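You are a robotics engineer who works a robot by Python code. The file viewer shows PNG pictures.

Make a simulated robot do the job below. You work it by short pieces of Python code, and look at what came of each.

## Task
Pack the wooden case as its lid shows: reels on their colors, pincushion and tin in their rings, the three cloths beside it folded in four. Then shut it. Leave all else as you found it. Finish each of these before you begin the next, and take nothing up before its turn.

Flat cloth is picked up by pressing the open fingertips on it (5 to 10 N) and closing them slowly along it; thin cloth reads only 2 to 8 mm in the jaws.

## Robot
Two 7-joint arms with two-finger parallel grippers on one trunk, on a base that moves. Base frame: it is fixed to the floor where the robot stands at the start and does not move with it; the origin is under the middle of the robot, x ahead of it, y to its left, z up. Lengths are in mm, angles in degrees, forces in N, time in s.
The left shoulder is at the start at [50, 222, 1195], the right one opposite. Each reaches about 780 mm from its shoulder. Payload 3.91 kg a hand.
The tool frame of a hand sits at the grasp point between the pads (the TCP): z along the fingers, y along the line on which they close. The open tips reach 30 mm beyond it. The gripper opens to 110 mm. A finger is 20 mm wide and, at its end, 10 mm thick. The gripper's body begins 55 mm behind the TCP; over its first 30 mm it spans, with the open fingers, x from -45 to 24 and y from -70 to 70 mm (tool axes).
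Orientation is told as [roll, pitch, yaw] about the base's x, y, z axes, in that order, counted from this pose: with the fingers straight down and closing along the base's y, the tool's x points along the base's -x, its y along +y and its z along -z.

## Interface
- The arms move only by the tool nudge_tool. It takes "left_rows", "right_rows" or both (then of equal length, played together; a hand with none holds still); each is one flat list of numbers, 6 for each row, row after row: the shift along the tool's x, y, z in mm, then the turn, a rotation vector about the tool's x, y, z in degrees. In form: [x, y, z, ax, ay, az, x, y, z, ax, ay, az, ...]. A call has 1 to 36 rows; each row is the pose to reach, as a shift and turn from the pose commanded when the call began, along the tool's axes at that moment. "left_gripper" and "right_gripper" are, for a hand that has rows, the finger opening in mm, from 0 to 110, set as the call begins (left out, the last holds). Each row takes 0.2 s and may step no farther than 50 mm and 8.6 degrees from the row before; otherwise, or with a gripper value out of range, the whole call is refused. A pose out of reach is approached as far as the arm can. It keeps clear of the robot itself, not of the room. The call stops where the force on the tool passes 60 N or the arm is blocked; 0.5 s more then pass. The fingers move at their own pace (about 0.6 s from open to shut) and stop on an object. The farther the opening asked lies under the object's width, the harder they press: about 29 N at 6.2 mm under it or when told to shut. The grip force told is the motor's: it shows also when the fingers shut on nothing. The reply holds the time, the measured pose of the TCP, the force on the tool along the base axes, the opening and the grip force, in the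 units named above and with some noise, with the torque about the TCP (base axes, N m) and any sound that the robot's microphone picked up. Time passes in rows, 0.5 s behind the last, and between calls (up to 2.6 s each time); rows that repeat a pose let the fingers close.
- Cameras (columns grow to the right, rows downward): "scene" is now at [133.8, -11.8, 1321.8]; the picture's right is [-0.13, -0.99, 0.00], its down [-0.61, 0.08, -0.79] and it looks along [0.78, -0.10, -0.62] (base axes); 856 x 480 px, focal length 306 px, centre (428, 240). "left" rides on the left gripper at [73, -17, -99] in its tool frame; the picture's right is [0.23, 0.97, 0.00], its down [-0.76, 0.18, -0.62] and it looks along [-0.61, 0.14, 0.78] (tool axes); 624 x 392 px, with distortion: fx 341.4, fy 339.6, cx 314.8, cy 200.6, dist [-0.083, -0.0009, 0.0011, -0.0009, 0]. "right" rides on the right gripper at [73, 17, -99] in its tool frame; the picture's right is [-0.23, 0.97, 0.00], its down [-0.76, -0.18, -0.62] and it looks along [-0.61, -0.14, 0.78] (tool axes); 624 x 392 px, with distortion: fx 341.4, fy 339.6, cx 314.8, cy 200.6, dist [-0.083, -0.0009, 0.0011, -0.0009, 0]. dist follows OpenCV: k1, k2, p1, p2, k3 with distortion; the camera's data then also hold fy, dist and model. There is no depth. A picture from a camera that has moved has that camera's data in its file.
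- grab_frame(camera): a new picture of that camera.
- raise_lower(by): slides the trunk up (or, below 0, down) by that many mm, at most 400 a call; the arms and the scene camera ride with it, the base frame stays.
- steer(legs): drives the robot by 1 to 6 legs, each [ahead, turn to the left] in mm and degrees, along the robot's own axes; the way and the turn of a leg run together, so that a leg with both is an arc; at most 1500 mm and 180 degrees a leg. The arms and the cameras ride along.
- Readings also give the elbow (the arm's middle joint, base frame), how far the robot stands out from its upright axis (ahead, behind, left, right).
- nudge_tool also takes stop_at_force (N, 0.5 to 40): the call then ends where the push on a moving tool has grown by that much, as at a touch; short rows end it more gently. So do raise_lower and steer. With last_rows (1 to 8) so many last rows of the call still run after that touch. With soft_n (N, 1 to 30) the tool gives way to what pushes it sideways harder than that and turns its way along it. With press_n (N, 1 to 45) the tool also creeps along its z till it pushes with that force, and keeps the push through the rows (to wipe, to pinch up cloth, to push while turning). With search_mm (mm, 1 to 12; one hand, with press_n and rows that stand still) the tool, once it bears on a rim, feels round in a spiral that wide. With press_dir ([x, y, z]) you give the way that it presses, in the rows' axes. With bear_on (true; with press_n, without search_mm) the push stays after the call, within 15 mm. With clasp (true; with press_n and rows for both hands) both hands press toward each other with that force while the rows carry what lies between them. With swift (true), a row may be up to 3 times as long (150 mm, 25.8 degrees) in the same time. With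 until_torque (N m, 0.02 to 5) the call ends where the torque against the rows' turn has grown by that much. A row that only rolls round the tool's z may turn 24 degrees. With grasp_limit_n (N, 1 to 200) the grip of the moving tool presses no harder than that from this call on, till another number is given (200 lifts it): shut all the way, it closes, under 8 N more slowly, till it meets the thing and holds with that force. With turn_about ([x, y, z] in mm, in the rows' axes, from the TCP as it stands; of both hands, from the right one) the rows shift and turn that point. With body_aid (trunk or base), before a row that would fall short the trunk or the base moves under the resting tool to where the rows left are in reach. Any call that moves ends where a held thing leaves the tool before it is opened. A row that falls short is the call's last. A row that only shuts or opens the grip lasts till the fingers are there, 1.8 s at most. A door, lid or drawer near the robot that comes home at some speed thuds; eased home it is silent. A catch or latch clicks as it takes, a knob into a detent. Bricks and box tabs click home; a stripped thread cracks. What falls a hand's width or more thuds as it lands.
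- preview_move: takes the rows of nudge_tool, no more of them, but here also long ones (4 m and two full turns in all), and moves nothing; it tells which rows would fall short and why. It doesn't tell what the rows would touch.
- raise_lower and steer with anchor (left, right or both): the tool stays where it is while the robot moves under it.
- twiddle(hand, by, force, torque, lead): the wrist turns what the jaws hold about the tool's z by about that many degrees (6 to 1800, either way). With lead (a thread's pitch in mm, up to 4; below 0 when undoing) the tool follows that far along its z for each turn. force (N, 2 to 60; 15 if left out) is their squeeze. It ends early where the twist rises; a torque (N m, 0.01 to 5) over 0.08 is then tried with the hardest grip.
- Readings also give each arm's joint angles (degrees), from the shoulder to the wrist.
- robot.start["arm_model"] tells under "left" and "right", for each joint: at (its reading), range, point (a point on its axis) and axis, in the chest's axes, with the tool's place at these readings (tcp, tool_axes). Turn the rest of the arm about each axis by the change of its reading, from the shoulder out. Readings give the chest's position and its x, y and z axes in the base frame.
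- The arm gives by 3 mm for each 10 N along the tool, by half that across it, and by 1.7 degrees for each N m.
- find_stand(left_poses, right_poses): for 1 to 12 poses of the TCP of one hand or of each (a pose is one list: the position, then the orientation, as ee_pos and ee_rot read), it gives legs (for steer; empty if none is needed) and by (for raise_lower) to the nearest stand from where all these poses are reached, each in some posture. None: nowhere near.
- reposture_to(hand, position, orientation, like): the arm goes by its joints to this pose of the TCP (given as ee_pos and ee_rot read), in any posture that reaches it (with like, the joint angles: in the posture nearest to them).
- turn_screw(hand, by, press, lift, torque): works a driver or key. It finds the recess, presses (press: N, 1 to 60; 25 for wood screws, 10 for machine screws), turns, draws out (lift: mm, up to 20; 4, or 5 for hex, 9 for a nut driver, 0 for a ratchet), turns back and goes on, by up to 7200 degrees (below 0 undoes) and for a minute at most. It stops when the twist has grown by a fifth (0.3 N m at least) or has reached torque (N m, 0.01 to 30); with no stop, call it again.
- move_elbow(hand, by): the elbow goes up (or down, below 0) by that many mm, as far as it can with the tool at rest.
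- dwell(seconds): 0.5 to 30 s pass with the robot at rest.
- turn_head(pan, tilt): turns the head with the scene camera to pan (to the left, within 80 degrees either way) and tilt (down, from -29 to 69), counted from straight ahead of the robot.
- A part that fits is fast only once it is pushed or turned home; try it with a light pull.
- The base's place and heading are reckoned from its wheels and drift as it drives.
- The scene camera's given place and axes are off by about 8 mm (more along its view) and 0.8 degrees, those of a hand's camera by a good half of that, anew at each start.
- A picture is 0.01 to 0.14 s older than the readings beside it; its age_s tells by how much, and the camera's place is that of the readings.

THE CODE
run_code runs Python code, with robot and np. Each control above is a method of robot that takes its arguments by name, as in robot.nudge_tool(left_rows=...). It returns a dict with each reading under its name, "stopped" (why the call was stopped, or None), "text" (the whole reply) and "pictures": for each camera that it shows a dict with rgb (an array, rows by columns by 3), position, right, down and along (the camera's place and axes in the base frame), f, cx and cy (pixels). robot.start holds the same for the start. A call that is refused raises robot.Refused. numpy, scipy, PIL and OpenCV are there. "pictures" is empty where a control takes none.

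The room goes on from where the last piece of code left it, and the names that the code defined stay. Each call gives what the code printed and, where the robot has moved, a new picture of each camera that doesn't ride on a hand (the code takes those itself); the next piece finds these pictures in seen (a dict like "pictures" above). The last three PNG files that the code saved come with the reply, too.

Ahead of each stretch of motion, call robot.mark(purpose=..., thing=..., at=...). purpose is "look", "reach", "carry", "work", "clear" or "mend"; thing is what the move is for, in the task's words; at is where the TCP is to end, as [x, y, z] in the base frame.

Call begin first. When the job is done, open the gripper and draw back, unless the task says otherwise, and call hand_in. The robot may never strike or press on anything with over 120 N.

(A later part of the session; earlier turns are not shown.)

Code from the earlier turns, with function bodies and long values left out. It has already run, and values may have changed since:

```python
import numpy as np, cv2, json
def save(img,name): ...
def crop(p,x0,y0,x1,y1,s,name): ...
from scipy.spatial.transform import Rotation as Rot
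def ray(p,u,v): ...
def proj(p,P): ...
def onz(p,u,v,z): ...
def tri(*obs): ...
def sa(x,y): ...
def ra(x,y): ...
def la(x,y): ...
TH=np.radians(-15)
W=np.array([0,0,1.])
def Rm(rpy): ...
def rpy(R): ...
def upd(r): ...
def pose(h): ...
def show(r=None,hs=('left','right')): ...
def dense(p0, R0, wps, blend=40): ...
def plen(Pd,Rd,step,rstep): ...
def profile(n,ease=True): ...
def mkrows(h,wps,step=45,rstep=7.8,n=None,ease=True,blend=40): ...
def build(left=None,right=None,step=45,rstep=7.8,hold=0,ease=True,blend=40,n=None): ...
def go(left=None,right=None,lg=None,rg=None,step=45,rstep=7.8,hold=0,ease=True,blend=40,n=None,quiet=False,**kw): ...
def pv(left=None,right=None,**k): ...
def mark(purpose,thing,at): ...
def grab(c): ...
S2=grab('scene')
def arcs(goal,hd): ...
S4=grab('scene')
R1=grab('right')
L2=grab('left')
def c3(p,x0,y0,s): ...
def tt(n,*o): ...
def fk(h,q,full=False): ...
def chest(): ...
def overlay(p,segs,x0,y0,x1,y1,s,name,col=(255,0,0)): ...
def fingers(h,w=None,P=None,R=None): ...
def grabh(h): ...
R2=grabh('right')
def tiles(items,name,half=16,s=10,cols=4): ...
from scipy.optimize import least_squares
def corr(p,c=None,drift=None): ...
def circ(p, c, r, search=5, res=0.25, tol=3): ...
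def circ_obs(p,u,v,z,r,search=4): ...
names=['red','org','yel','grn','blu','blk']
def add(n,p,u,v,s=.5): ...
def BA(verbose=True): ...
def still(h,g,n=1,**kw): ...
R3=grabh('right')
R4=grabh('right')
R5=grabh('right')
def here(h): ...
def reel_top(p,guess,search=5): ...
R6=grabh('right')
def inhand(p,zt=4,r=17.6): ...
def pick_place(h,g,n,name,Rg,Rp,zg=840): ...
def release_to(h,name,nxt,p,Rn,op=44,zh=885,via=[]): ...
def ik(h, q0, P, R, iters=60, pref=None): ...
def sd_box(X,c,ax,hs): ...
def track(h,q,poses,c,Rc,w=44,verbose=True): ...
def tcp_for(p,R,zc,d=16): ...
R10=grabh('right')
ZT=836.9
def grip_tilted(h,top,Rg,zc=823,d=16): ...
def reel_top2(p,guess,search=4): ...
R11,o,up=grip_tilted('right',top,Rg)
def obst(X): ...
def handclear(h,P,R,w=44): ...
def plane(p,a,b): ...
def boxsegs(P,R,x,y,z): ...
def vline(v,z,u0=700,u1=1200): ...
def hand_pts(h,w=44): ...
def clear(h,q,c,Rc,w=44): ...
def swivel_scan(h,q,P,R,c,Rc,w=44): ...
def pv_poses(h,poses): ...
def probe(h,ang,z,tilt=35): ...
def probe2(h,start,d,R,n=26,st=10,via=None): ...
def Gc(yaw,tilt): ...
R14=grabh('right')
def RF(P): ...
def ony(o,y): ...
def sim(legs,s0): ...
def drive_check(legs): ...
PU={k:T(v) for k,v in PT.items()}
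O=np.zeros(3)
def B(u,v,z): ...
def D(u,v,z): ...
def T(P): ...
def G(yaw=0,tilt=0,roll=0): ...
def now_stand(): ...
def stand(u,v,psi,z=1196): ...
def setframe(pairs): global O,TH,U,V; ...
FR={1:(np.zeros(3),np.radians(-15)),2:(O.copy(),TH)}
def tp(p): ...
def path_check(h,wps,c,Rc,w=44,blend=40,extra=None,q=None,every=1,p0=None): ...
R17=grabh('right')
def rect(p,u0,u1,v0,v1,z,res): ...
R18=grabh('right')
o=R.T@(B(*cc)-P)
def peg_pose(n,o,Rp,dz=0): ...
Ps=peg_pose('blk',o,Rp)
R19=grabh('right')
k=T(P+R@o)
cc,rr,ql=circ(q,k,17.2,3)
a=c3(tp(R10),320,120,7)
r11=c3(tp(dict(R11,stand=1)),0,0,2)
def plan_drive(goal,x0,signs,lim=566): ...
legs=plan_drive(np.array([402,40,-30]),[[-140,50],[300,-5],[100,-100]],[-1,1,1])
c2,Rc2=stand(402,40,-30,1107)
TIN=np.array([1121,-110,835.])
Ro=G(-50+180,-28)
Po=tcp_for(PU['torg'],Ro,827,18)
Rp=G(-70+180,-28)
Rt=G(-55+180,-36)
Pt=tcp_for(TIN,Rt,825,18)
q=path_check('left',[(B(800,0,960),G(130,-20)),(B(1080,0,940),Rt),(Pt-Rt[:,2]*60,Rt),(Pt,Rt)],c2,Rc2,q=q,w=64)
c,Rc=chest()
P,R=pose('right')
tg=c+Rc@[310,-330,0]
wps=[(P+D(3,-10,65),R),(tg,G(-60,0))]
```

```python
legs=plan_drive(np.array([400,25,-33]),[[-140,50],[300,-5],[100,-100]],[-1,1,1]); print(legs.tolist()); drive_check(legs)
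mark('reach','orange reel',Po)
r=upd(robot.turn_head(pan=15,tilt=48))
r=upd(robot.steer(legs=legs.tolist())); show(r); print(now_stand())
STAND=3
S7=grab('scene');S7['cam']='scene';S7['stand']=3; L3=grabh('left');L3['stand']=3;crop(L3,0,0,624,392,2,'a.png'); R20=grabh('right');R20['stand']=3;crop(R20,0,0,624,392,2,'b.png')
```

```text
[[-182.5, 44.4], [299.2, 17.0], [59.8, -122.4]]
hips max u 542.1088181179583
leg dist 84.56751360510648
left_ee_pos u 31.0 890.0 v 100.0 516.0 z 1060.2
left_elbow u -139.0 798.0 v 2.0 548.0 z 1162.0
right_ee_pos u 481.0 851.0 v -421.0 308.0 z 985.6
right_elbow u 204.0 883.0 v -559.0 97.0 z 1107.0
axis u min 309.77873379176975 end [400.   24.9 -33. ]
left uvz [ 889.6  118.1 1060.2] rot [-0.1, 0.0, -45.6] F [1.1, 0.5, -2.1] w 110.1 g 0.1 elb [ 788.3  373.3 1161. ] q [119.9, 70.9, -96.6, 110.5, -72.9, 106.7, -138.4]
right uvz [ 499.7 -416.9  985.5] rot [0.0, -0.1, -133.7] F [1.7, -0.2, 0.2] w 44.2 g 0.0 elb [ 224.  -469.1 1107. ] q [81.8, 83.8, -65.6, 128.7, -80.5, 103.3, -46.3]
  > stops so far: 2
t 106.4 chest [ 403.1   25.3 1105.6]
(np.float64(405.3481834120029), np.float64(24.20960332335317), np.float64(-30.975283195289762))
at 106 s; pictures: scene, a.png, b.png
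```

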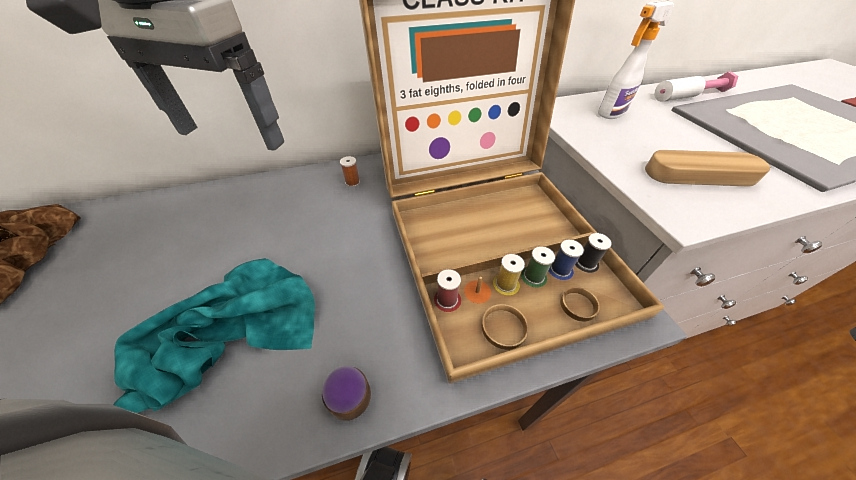

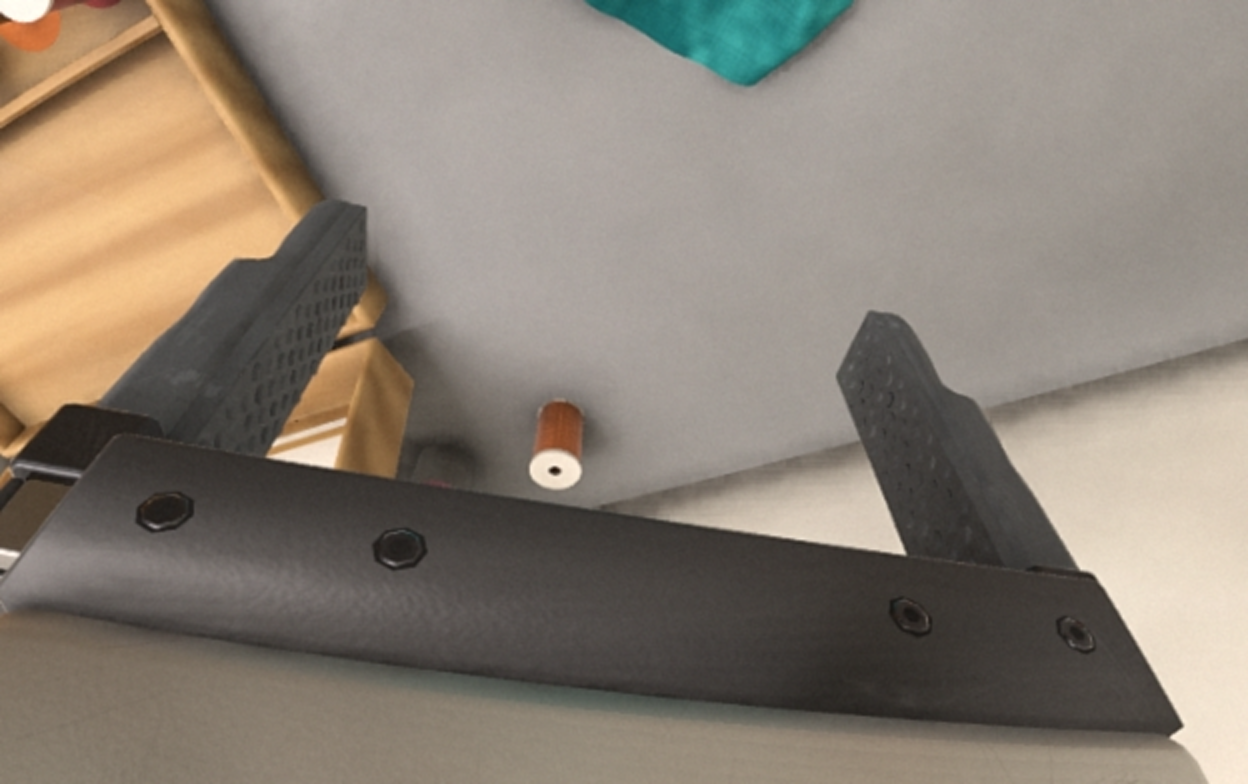

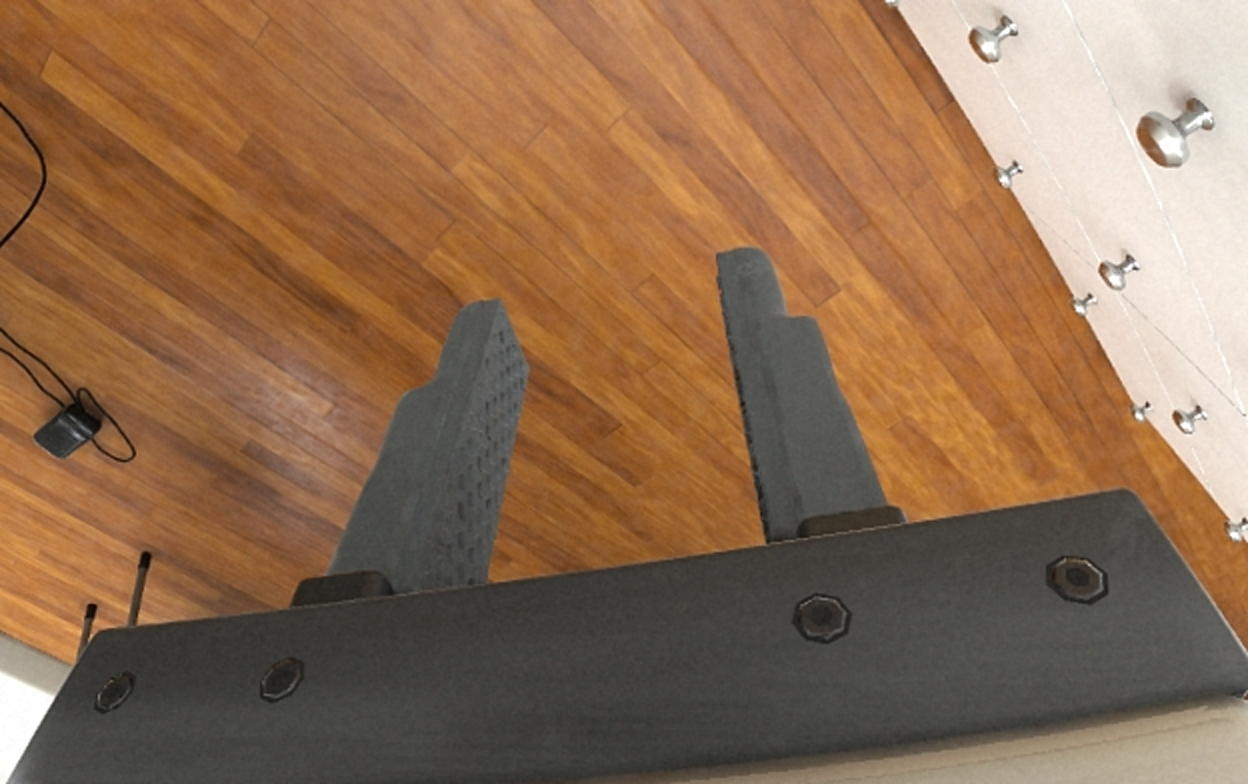

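```python
def reg_scene(p,guess=(0,0),extra=[]):
    q=corr(p); pairs=[]
    for n in names:
        if n in SKIP: continue
        k=np.r_[PU['p'+n][:2],845.2]
        try: cc,rr,ql=circ(q,k+[*guess,0],17.4,7)
        except Exception: continue
        print(n,cc-k,round(rr,1),round(ql,2),end=' | ')
        if ql>.75: pairs.append((k,cc))
    return pairs
SKIP=['org']
q=corr(S7); g=(T(onz(q,449,277,845.2))-PU['pred'])[:2]; print(g)
pairs=reg_scene(S7,g)
for n,uv in(('hL',(425,193)),('hR',(513,176))):
    h=T(onz(q,*uv,820)); print(n,h-PU[n])
h=T(onz(*c3(corr(L3),0,0,2)(555,470),ZT)); print('org by left',h-PU['torg'],'by scene',T(onz(q,348,161,ZT))-PU['torg']); pairs.append((PU['torg'],h))
setframe(pairs); FR[3]=(O.copy(),TH); print(now_stand())
c,Rc=chest()
Ro=G(-50+180,-28); Po=tcp_for(PU['torg'],Ro,827,18)
wps=[(B(1010,90,990),G(90,-15),60),(Po-Ro[:,2]*60,Ro)]
q=path_check('left',wps+[(Po,Ro)],c,Rc,w=52); pv(left=wps+[(Po,Ro)])
```

```text
[ 8.5 -3.2]
red [ 5.7 -1.8  0. ] 17.5 0.93 | yel [ 7.5 -1.9  0. ] 17.5 0.94 | grn [ 7.8 -2.8  0. ] 17.7 0.86 | blu [ 8.6 -2.7  0. ] 17.7 0.94 | blk [ 9. -3.  0.] 17.6 0.82 | hL [2.4 0.1 0.5]
hR [ 5.3  2.3 -0.3]
org by left [2.1 3.4 0. ] by scene [2.1 1.6 0. ]
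rot 0.987714628096403 shift at centre [ 6.8 -1.5] res [1.  0.8 0.3 0.3 0.8 1. ]
(np.float64(402.82549647383735), np.float64(32.729022631671086), np.float64(-31.962997823386168))
   ('lid', 0) (33, [1098.0, 2.0, 843.0])
   ('table', 0) (32, [1098.0, 2.0, 843.0])
   ('wall', 0) (54, [1098.0, 2.0, 843.0])
  end q [  91.   49. -111.   69.  -82.   43.    0.] elbow [ 850.  267. 1101.]
every row is in reach
at 106 s; pictures: scene
```

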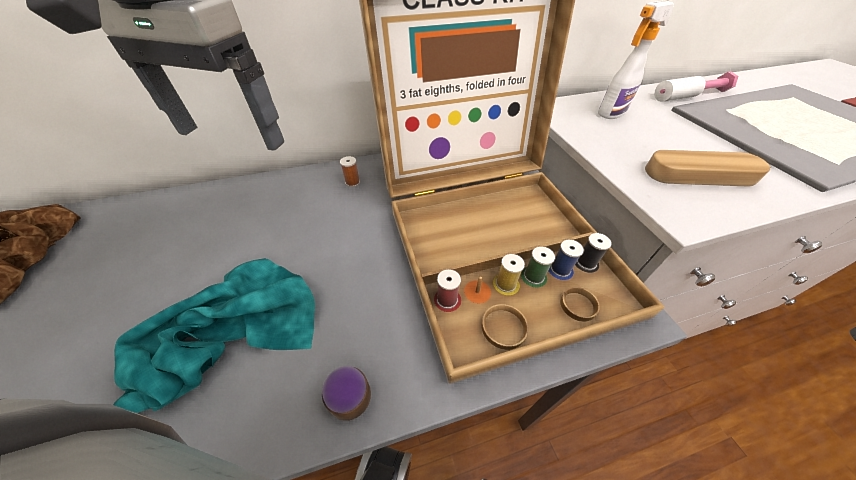

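```python
mark('reach','orange reel',Po)
r=go(left=wps,lg=52,rstep=8.4)
L4=grabh('left');L4['stand']=3;crop(L4,0,0,624,392,2,'a.png')
g=reel_top2(L4,PU['torg']); print(g-PU['torg'])
```

```text
left uvz [1079.6   23.   896.4] rot [0.0, 27.8, 116.3] F [2.0, 1.8, 0.0] w 51.8 g 0.1 elb [ 838.   304.2 1125. ] q [98.1, 56.7, -110.6, 79.6, -85.1, 49.6, 4.3]
  > left joints allow a turn about the tool's z of: [170.0, -170.0]
  > stops so far: 2
t 111.2 chest [ 400.6   33.9 1107.2]
reel [1105.    -1.1  836.9] 16.9 1.0
[1.7 3.8 0. ]
at 111 s; pictures: scene, a.png
```

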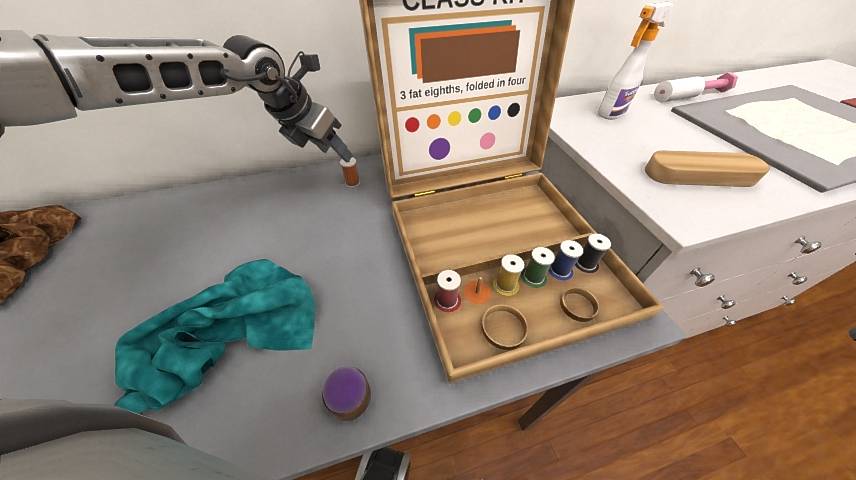

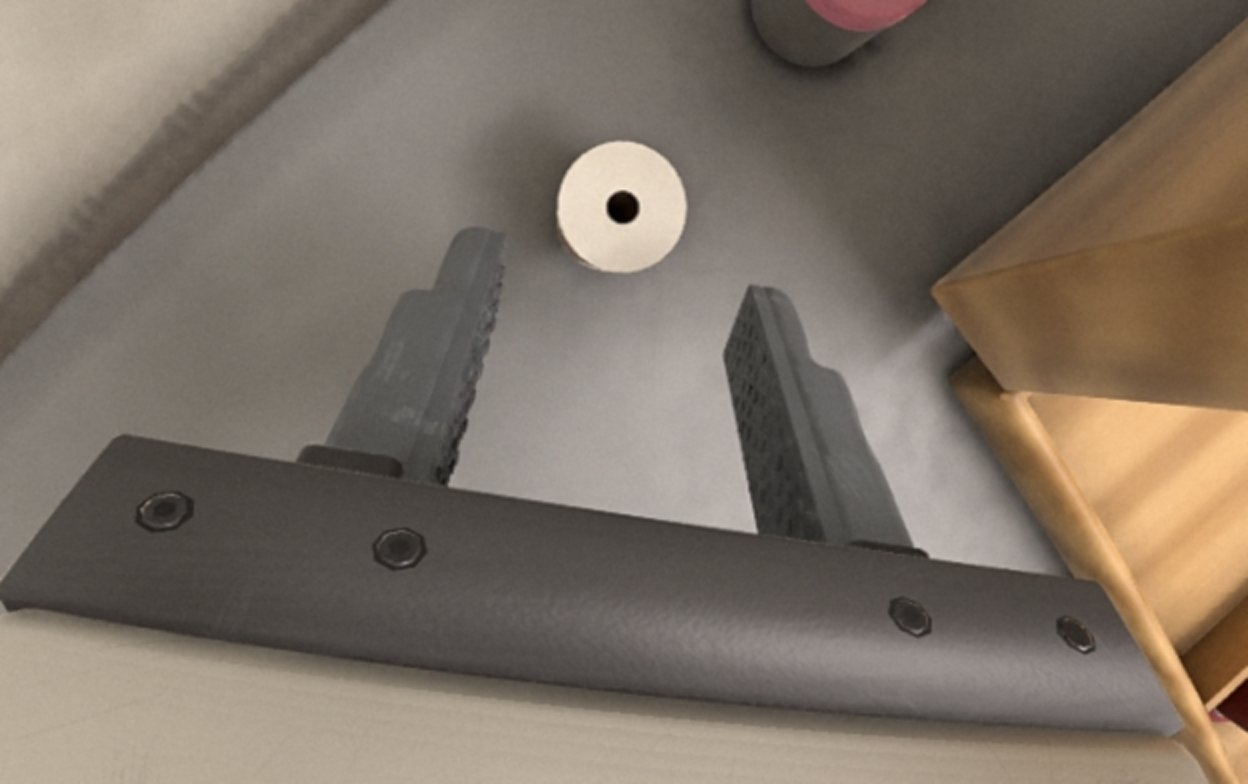

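```python
gm=g+[-.5,-1,0]
Po=tcp_for(gm,Ro,827,18)
go(left=[(Po,Ro)],step=25)
L5=grabh('left');L5['stand']=3; g2=reel_top2(L5,gm)
still('left',0,grasp_limit_n=25); show(None,['left'])
L6=grabh('left');L6['stand']=3;crop(L6,0,0,624,392,2,'a.png')
cc=reel_top2(L6,gm); P,R=pose('left'); o=R.T@(B(*cc)-P); print(o)
a=c3(L6,0,0,2)
```

```text
left uvz [1099.7    3.8  842.8] rot [-0.3, 28.2, 116.0] F [0.8, 1.7, 0.6] w 51.8 g 0.1 elb [ 849.8  269.  1099. ] q [89.7, 49.6, -109.5, 68.7, -83.0, 43.4, -0.1]
  > left joints allow a turn about the tool's z of: [170.0, -180.0]
  > stops so far: 2
t 112.2 chest [ 400.6   33.8 1107.1]
reel [1105.    -1.4  836.9] 16.8 0.98
left uvz [1099.6    3.8  843. ] rot [-0.3, 28.2, 116.0] F [0.7, 1.8, 0.5] w 33.0 g 22.5 elb [ 849.8  269.  1099. ] q [89.7, 49.7, -109.5, 68.8, -83.1, 43.4, 0.0]
t 113.2 chest [ 400.6   33.8 1107.1]
reel [1106.5   -0.1  836.9] 16.7 0.94
[ 3.7 -2.8  8.9]
at 113 s; pictures: scene, a.png
```

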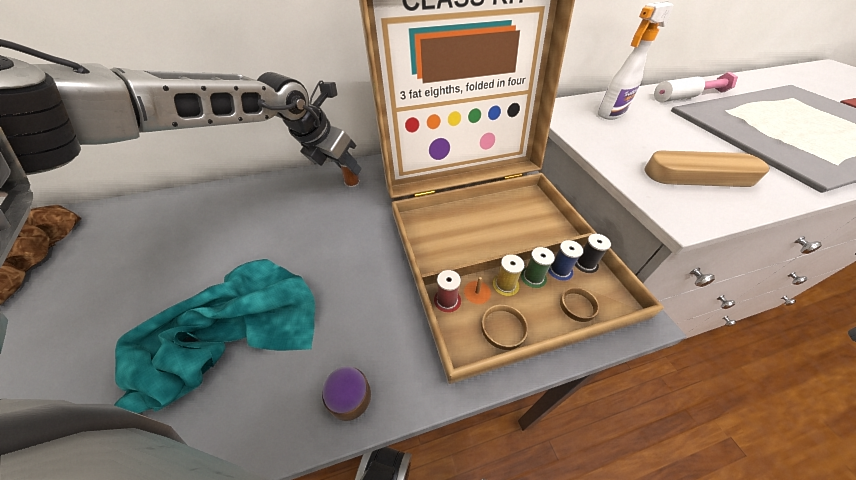

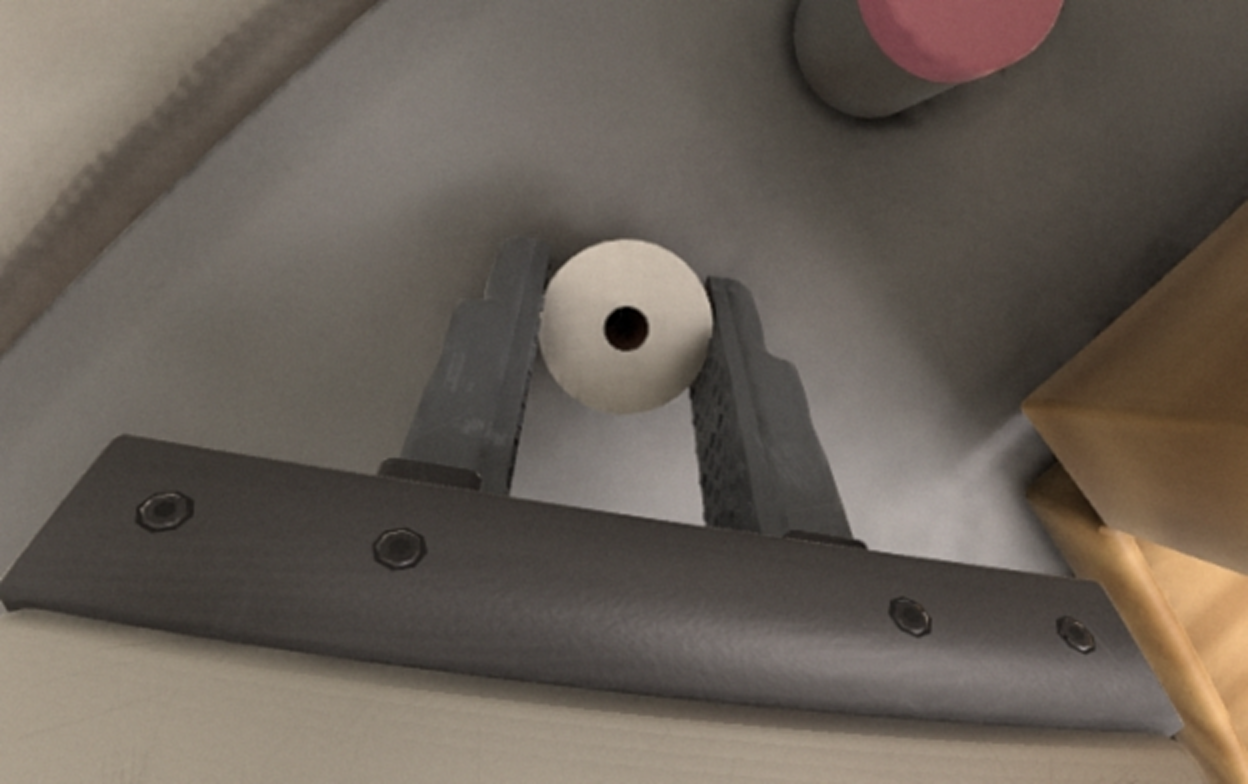

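```python
overlay(corr(L6),fingers('left',34.4,*L6['tcp']),230,90,410,230,6,'a.png')
overlay(corr(L4),fingers('left',52,*L4['tcp']),200,90,420,230,5,'b.png')
overlay(corr(L3),fingers('left',110,*L3['tcp']),130,80,480,220,3.5,'c.png')
```

```text
at 113 s; pictures: a.png, b.png, c.png
```

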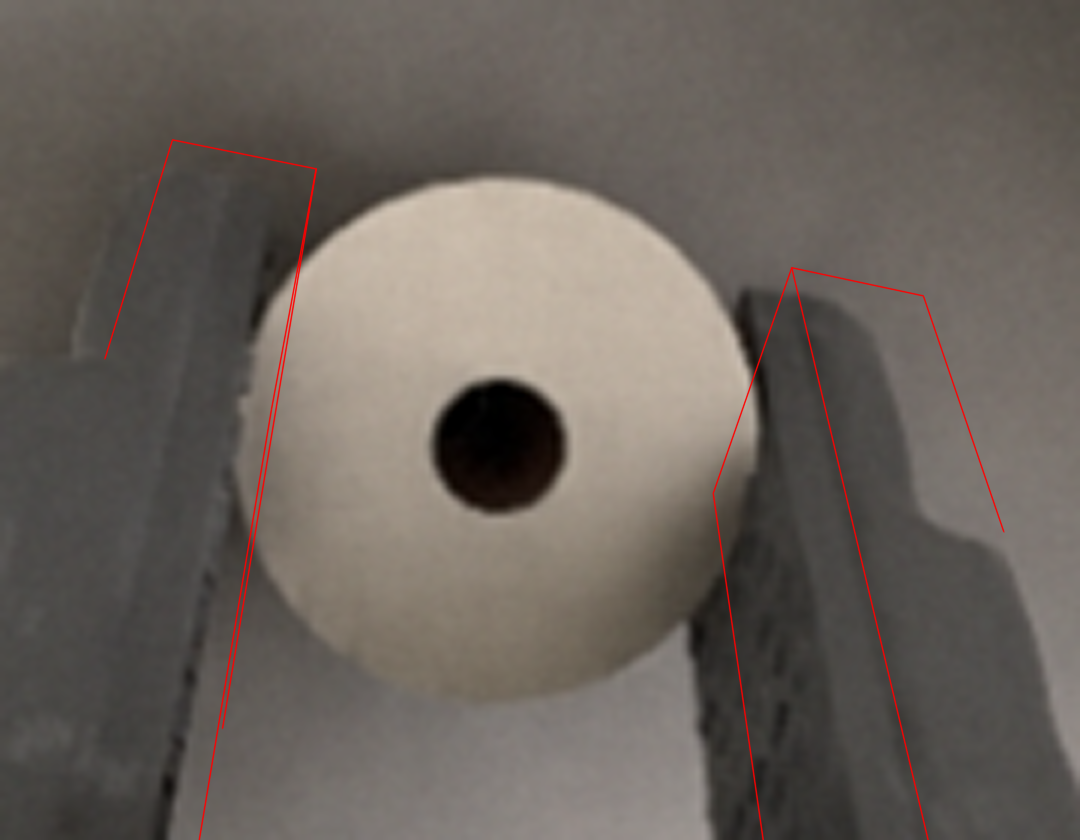

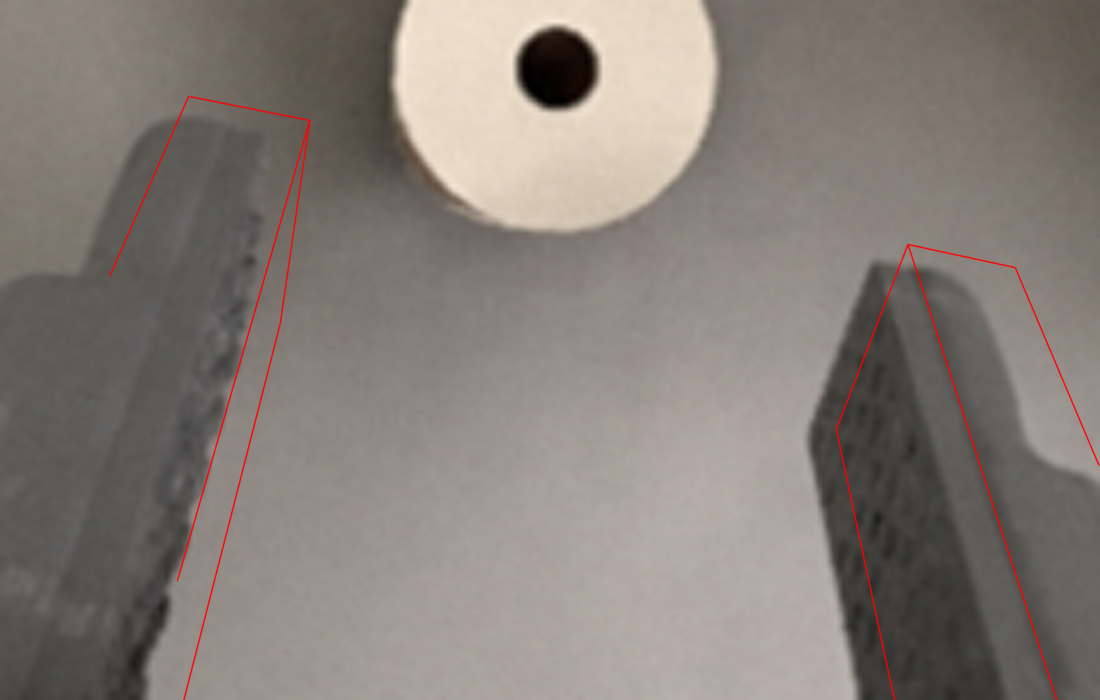

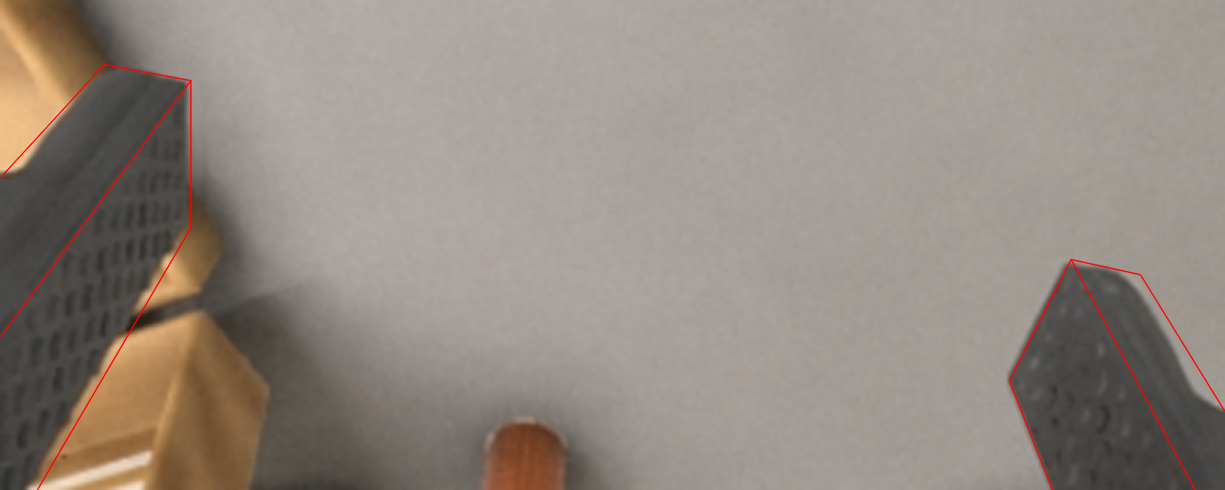

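```python
for n,p in dict(L2=L2,L3=L3,L4=L4,L5=L5,L6=L6,R1=R1,R4=R4,R11=R11,R14=R14,R17=R17,R18=R18,R19=R19).items():
    P,R=p['tcp']; print(n,(R.T@(p['position']-P)).round(1).tolist(),(R.T@p['along']).round(3).tolist(),(R.T@p['right']).round(3).tolist())
print(L3['dist'],L4['dist'],L3['cx'],L4['cx'])
tiles([(L3,81.7,255),(L4,81.7,255),(L6,81.7,255),(L2,81.7,255)],'a.png')
```

```text
L2 [73.8, -15.7, -99.0] [-0.608, 0.141, 0.781] [0.225, 0.974, -0.001]
L3 [74.0, -15.9, -99.1] [-0.608, 0.141, 0.781] [0.224, 0.975, -0.002]
L4 [72.4, -18.1, -99.5] [-0.607, 0.14, 0.782] [0.224, 0.975, 0.0]
L5 [72.5, -18.1, -99.3] [-0.608, 0.141, 0.781] [0.225, 0.974, -0.0]
L6 [72.4, -18.0, -99.5] [-0.608, 0.141, 0.782] [0.225, 0.974, -0.0]
R1 [73.2, 16.3, -99.9] [-0.607, -0.141, 0.782] [-0.229, 0.974, -0.002]
R4 [73.1, 16.4, -100.0] [-0.607, -0.141, 0.782] [-0.229, 0.973, -0.002]
R11 [72.2, 16.9, -99.7] [-0.606, -0.144, 0.783] [-0.23, 0.973, 0.001]
R14 [72.9, 17.7, -100.2] [-0.605, -0.143, 0.783] [-0.23, 0.973, 0.0]
R17 [73.3, 17.5, -100.2] [-0.605, -0.142, 0.783] [-0.23, 0.973, -0.001]
R18 [73.4, 17.6, -100.3] [-0.606, -0.142, 0.783] [-0.229, 0.974, 0.0]
R19 [73.3, 16.9, -100.2] [-0.606, -0.141, 0.783] [-0.229, 0.973, -0.002]
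[-0.1 -0.   0.  -0.   0. ] [-0.1 -0.   0.  -0.   0. ] 314.8 314.8
at 113 s; pictures: a.png
```

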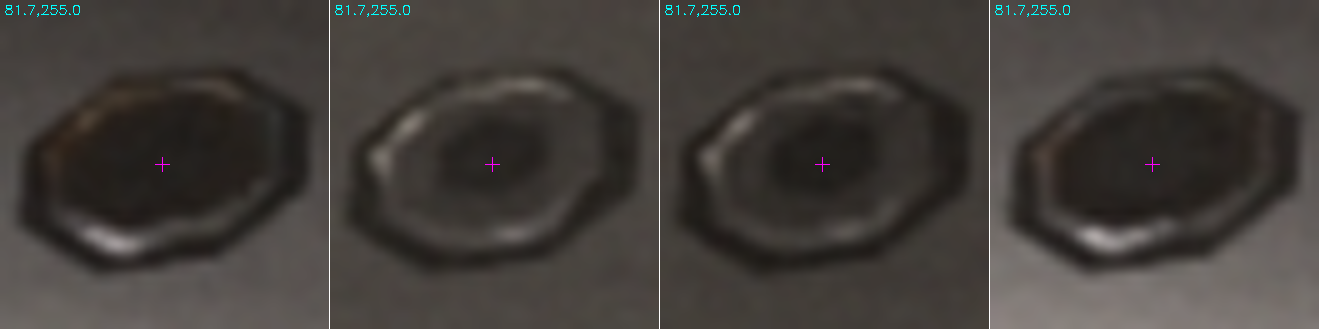

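```python
corr0=corr
def mount(ps):
    ts=[];Ms=[]
    for p in ps:
        q=corr0(p);P,R=p['tcp']; ts.append(R.T@(q['position']-P)); Ms.append(R.T@np.stack([q['right'],q['down'],q['along']],1))
    return np.mean(ts,0),Rot.from_matrix(np.array(Ms)).mean().as_matrix()
MNT={'left':mount([L2,L3]),'right':mount([R1,R2,R3,R4,R5,R6])}
def corr(p,c=None,drift=None):
    if 'tcp' in p and c is None and drift is None:
        P,R=p['tcp']; t,M=MNT[p['cam']]; M=R@M
        q=dict(p); q.update(position=P+R@t,right=M[:,0],down=M[:,1],along=M[:,2]); return q
    return corr0(p,c,drift)
for p in(L4,L5,L6): cc=reel_top2(p,gm)
P,R=pose('left'); o=R.T@(B(*cc)-P); print(o)
tin=circ(corr(L6),[1121,-110,835],22,6); print('tin top',tin, 'bottom',circ(corr(L6),[1121,-110,779],21,6),circ(corr(L4),[1121,-110,779],21,6))
Rp=G(-80+180,-28); Ps=peg_pose('org',o,Rp)
wps=[(P+D(-12,16,50),Ro,20),(B(950,40,935),Ro,60),(Ps+[0,0,80],Rp,22),(Ps+[0,0,47],Rp)]
up=R.T@W; reel=(np.array([o-up*d for d in(10,29,48)]),np.full(3,19.))
c,Rc=chest(); q=path_check('left',wps,c,Rc,w=33,extra=reel)
mark('carry','orange reel',Ps)
r=go(left=wps)
L7=grabh('left');L7['stand']=3;crop(L7,0,0,624,392,2,'a.png')
q=corr(L7); P,R=pose('left')
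for n in('red','yel','grn'):
    k=np.r_[PU['p'+n][:2],845.2]; cc,rr,ql=circ(q,k,17.3,4); print(n,cc-k,round(rr,1),ql)
for n,r_ in[('dred',22),('dyel',22),('dorg',22),('big',32.4)]:
    cc,rr,ql=circ(q,PU[n],r_,4); print(n,cc-PU[n],round(rr,1),ql)
k=T(P+R@o); cc,rr,ql=circ(q,k,17.2,3); print('held',cc-k,rr,ql,'vs peg',cc-PU['porg'])
```

```text
reel [1103.8   -3.8  836.9] 16.9 1.0
reel [1104.    -4.   836.9] 16.8 0.97
reel [1105.5   -2.7  836.9] 16.8 0.94
[ 4.9 -0.3  9.5]
tin top (array([1118.1, -102.4,  835. ]), np.float64(20.612127717645528), 0.28888888888888886) bottom (array([1118.6, -106.9,  779. ]), np.float64(21.649312984007235), 0.43333333333333335) (array([1118.9, -107.4,  779. ]), np.float64(21.848125798996943), 0.4111111111111111)
   ('case', 0) (49, [746.0, -159.0, 898.0])
   ('case', 2) (7, [746.0, -159.0, 898.0])
   ('lid', 0) (36, [1100.0, 4.0, 843.0])
   ('table', 0) (32, [1100.0, 4.0, 843.0])
   ('table', 2) (-8, [1100.0, 4.0, 843.0])
   ('wall', 0) (53, [1100.0, 4.0, 843.0])
  end q [ 100.   32. -109.  122. -112.   54.   51.] elbow [ 856.  177. 1145.]
left uvz [ 745.9 -157.   899.1] rot [0.2, 28.2, 86.1] F [1.8, 2.2, -0.2] w 32.6 g 22.2 elb [ 855.3  179.7 1145. ] q [100.4, 32.1, -108.9, 122.4, -111.8, 54.0, 50.7]
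  > left joints allow a turn about the tool's z of: [250.0, -130.0]
  > stops so far: 2
t 116.3 chest [ 400.5   33.9 1104.4]
red [0.4 1.2 0. ] 16.8 0.4666666666666667
yel [-0.1  2.5  0. ] 16.9 1.0
grn [ 29.8 -53.3   0. ] 81.3 0.06666666666666667
dred [-1.6  2.8  0. ] 20.8 0.34444444444444444
dyel [ 2.1 -0.4  0. ] 19.1 0.3
dorg [-3.7  1.3  0. ] 19.2 0.36666666666666664
big [-0.4  1.9  0. ] 32.2 0.4666666666666667
held [ 0. -0.  0.] 16.77106385816858 0.9666666666666667 vs peg [-0.6  1.7 66.4]
at 116 s; pictures: scene, a.png
```

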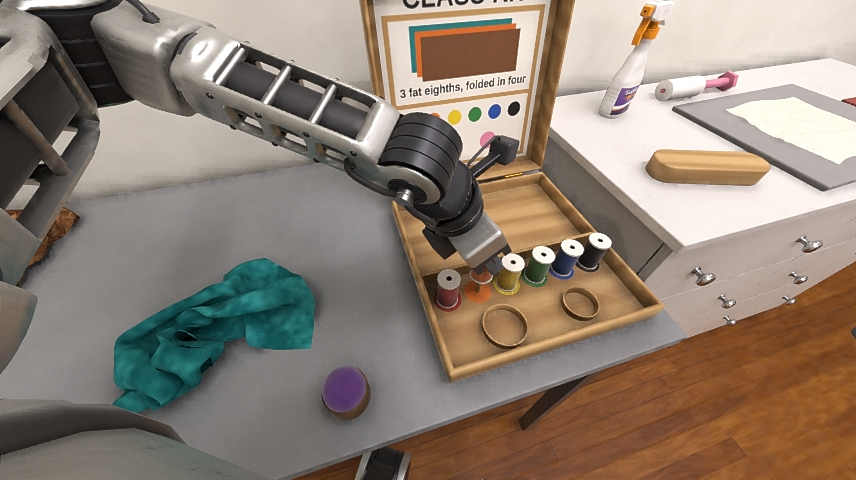

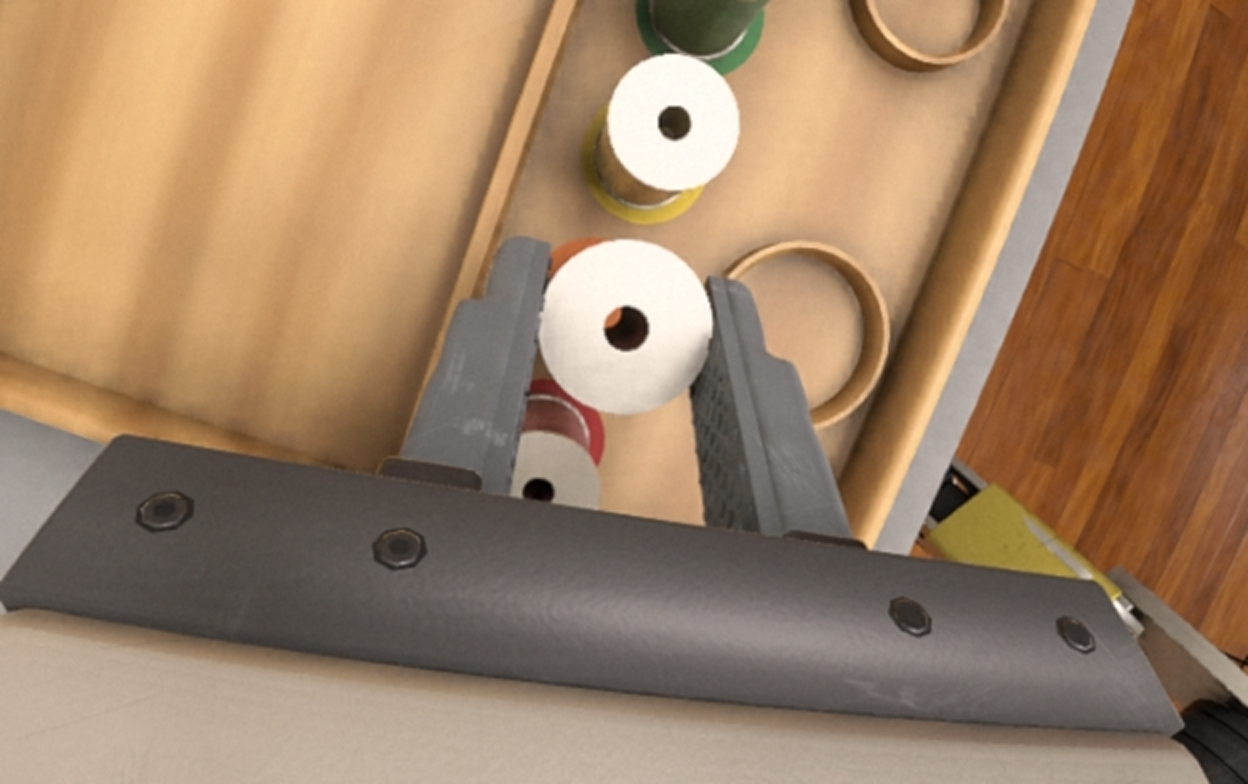

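```python
r=go(left=[(Ps+D(.1,1.7,-6),Rp)],step=8,ease=False,stop_at_force=8)
print('seat error',pose('left')[0][2]-Ps[2])
def ring(c,r,z): return [B(c[0]+r*np.cos(a),c[1]+r*np.sin(a),z) for a in np.linspace(0,2*np.pi,50)]
def ringT(c,r,z): return [np.array([c[0]+r*np.cos(a),c[1]+r*np.sin(a),z]) for a in np.linspace(0,2*np.pi,50)]
pc=(648,52)
sg=[ringT(pc,28,779),ringT(pc,28,809)]
overlay(tp(R14),sg,30,0,140,75,9,'a.png',(0,255,0)); overlay(tp(S7),sg,310,355,385,430,10,'b.png',(0,255,0));overlay(tp(S2),sg,425,228,465,270,16,'c.png',(0,255,0))
```

```text
STOPPED: stopped in row 7 (left hand): the force on the tool changed by as much as was asked; the commanded pose now lies on the row's line, as far along as the tool got
left uvz [ 746.2 -156.7  851. ] rot [0.1, 28.1, 86.1] F [2.5, 1.8, 0.9] w 32.6 g 22.8 elb [ 857.2  171.9 1116. ] q [94.6, 30.8, -112.5, 120.4, -120.6, 51.3, 53.6]
  > left joints allow a turn about the tool's z of: [260.0, -180.0]
  > stops so far: 2
  > stopped in row 7 (left hand): the force on the tool changed by as much as was asked; the commanded pose now lies on the row's line, as far along as the tool got
t 119.2 chest [ 400.5   33.9 1102.6]
seat error -0.3324760520855534
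at 119 s; pictures: scene, a.png, b.png, c.png
```

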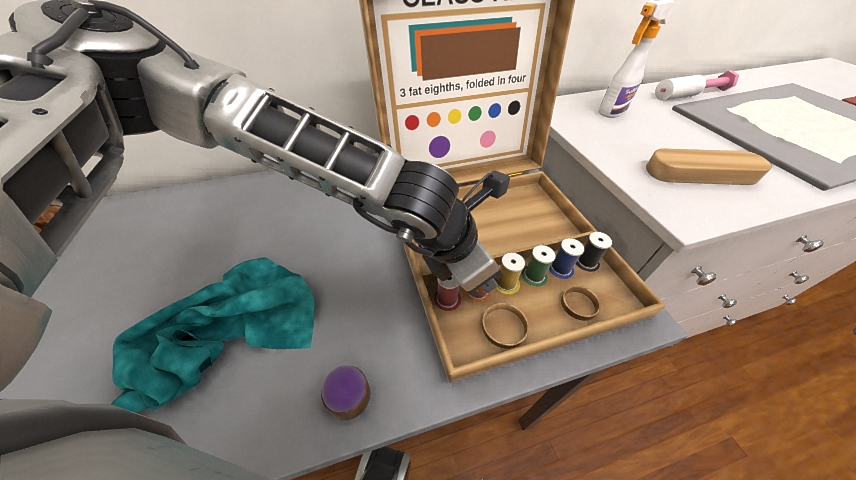

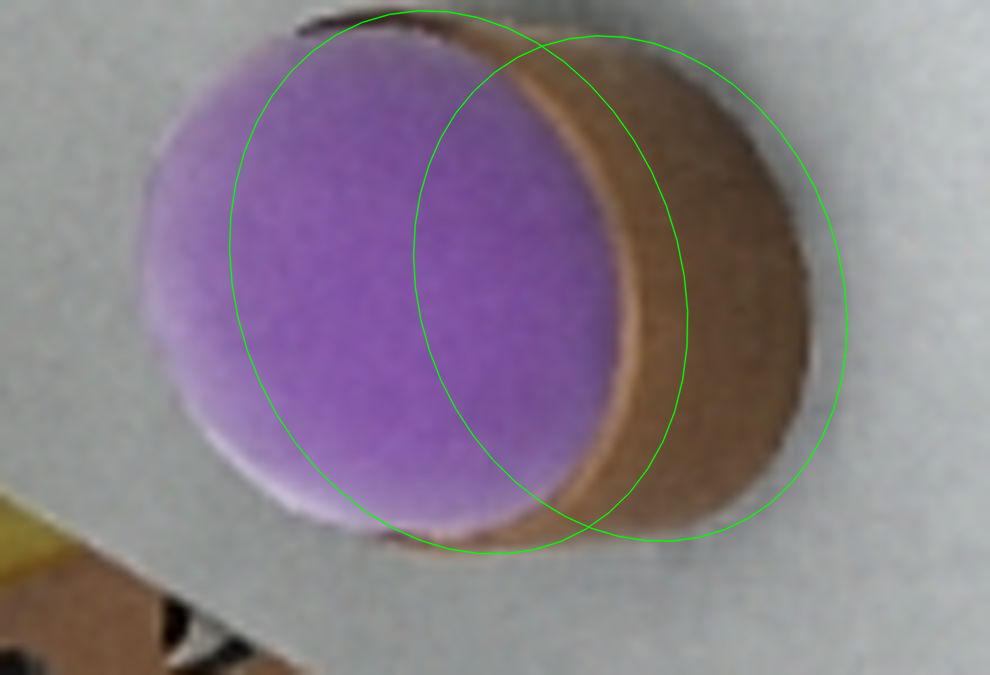

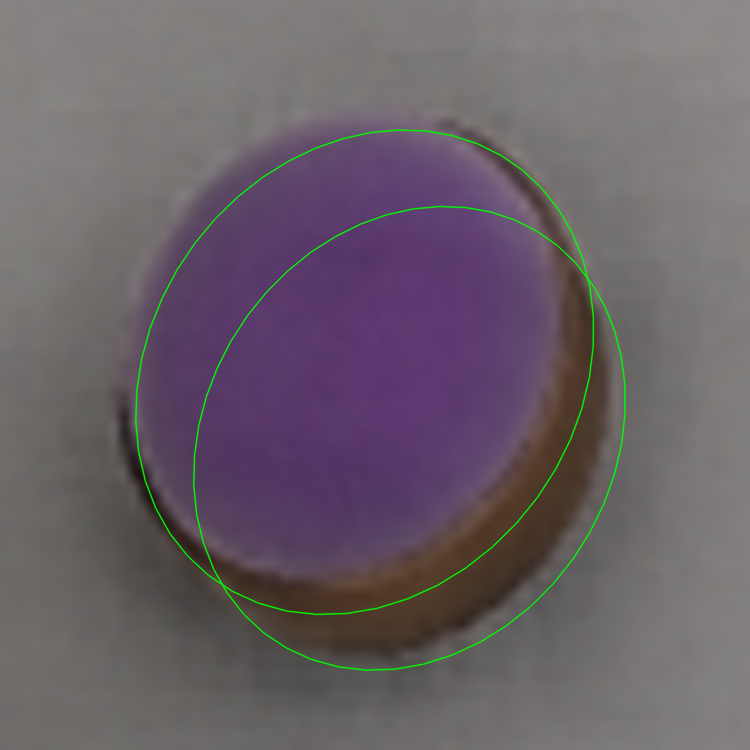

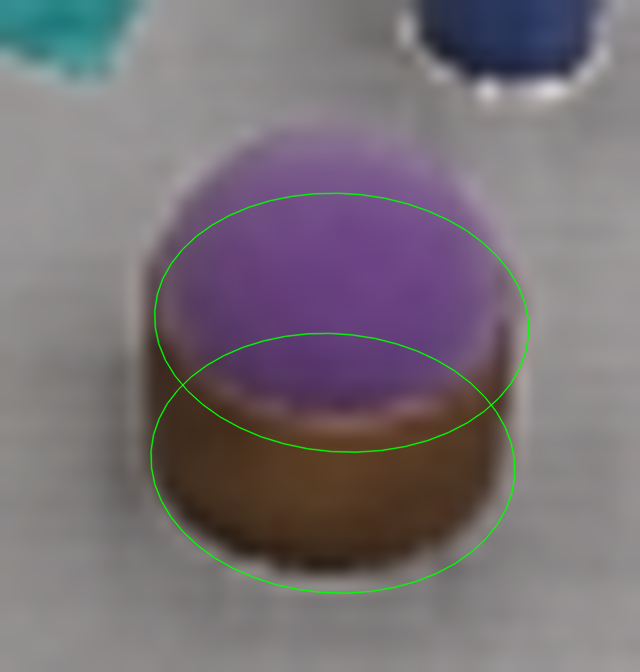

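```python
tc=(1118.7,-107.2)
sg=[ringT(tc,22,779),ringT(tc,22.5,833),ringT(tc,22.5,825)]
overlay(tp(L6),sg,380,0,560,80,6,'a.png',(0,255,0)); overlay(tp(R10),sg,380,125,460,225,8,'b.png',(0,255,0))
c,Rc=chest(); TIN=np.array([*tc,833.])
for hd,t in[(-65,38),(-70,38),(-70,42),(-75,42),(-80,42)]:
    Rt=G(hd+180,-t); Pt=tcp_for(TIN,Rt,819,18); print(hd,t,T(Pt),handclear('left',Pt,Rt,60),'wrist dist',np.linalg.norm(Pt-Rt[:,2]*190-(c+Rc@[50,222,0])).round())
PC=np.array([650.5,54.5,811])
Rg=G(-160); wr=[(B(600,-200,960),G(-140)),(B(650,54,920),Rg,30),(B(650,54,825),Rg),(B(650,54,900),Rg),(B(678,-180,900),G(-172)),(B(678,-180,833),G(-172))]
path_check('right',wr,c,Rc,w=75); pv(right=wr[:3])
```

```text
-65 38 [1114.   -97.2  833.2] {'lid': -2, 'wall': 45, 'table': 24} wrist dist 551.0
-70 38 [1114.9  -96.8  833.2] {'lid': 3, 'wall': 41, 'table': 24} wrist dist 559.0
-70 42 [1114.6  -95.9  832.4] {'lid': 3, 'wall': 43, 'table': 24} wrist dist 554.0
-75 42 [1115.6  -95.6  832.4] {'lid': 7, 'wall': 39, 'table': 24} wrist dist 564.0
-80 42 [1116.6  -95.3  832.4] {'lid': 11, 'wall': 35, 'table': 24} wrist dist 574.0
   ('case', 0) (-14, [678.0, -180.0, 833.0])
   ('table', 0) (24, [678.0, -180.0, 833.0])
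  end q [  78.   23.  -93.  112. -103.   87.   49.] elbow [ 506. -411. 1041.]
right hand would fall short: row 9, 10, 11, 12, 13, 14, 15 (row 9: the arm would meet the other arm; short by 23.0 mm and 2.0 degrees; another posture of the arm reaches the last pose; with body_aid the robot looks for a place from which the rows are in reach)
at 119 s; pictures: scene, a.png, b.png
```

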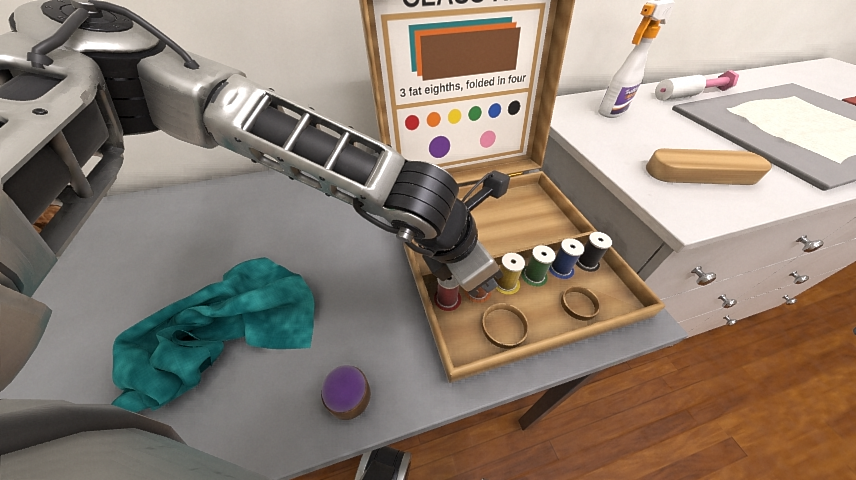

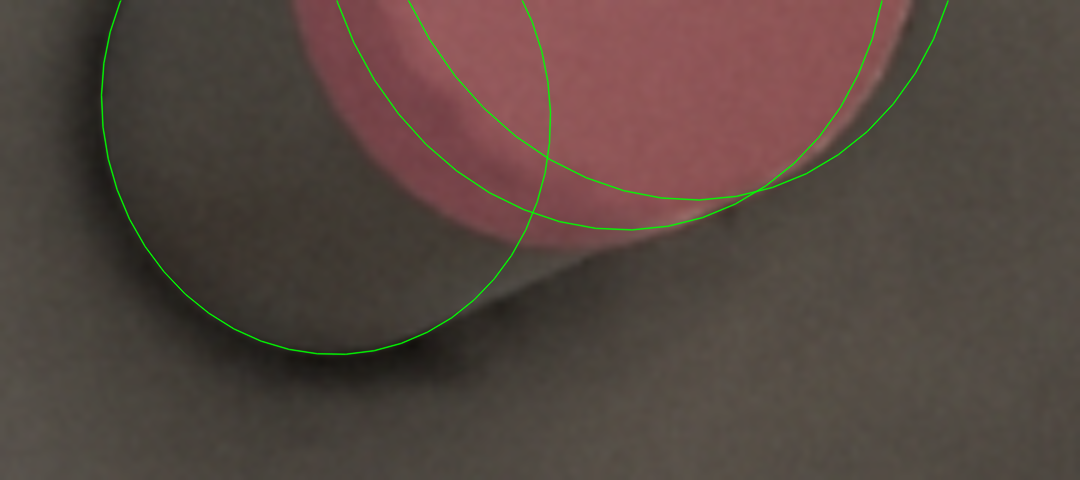

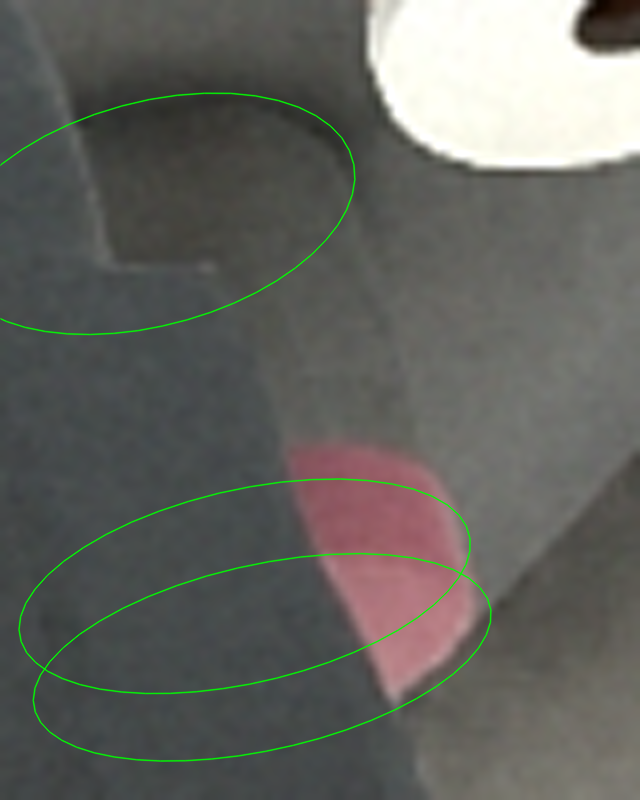

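```python
TIN=np.array([*tc,830.])
for hd,t in[(-72,46),(-72,50),(-76,46),(-76,50),(-80,50),(-80,54)]:
    Rt=G(hd+180,-t); Pt=tcp_for(TIN,Rt,813,19); print(hd,t,T(Pt),handclear('left',Pt,Rt,60),'wrist dist',np.linalg.norm(Pt-Rt[:,2]*190-(c+Rc@[50,222,0])).round())
Rt=G(-77+180,-49); Pt=tcp_for(TIN,Rt,813,19)
P,R=pose('left')
wl=[(P+D(-3,15,60),R,25),(B(930,60,930),G(103,-40),60),(B(1105,-5,885),Rt)]
path_check('left',wl+[(Pt+D(-2,35,22),Rt),(Pt,Rt)],c,Rc,w=60)
wr=[(B(585,-260,950),G(-135),60),(B(650,54,935),G(-160),30),(B(650,54,890),G(-160))]
pv(left=wl,right=wr)
```

```text
-72 46 [1114.5  -94.2  826.2] {'lid': 4, 'wall': 43, 'table': 19} wrist dist 556.0
-72 50 [1114.2  -93.4  825.2] {'lid': 8, 'wall': 44, 'table': 19} wrist dist 553.0
-76 46 [1115.4  -93.9  826.2] {'lid': 10, 'wall': 39, 'table': 19} wrist dist 564.0
-76 50 [1115.2  -93.1  825.2] {'lid': 13, 'wall': 40, 'table': 19} wrist dist 562.0
-80 50 [1116.2  -92.9  825.2] {'lid': 16, 'wall': 37, 'table': 19} wrist dist 572.0
-80 54 [1116.   -92.1  824.2] {'lid': 17, 'wall': 37, 'table': 19} wrist dist 571.0
   ('case', 0) (1, [746.0, -157.0, 851.0])
   ('lid', 0) (13, [1115.0, -93.0, 825.0])
   ('table', 0) (19, [1115.0, -93.0, 825.0])
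   ('wall', 0) (39, [1115.0, -93.0, 825.0])
  end q [ 77.  35. -99.  40. -36.  41. -69.] elbow [ 852.  195. 1041.]
every row is in reach
at 119 s; pictures: scene
```

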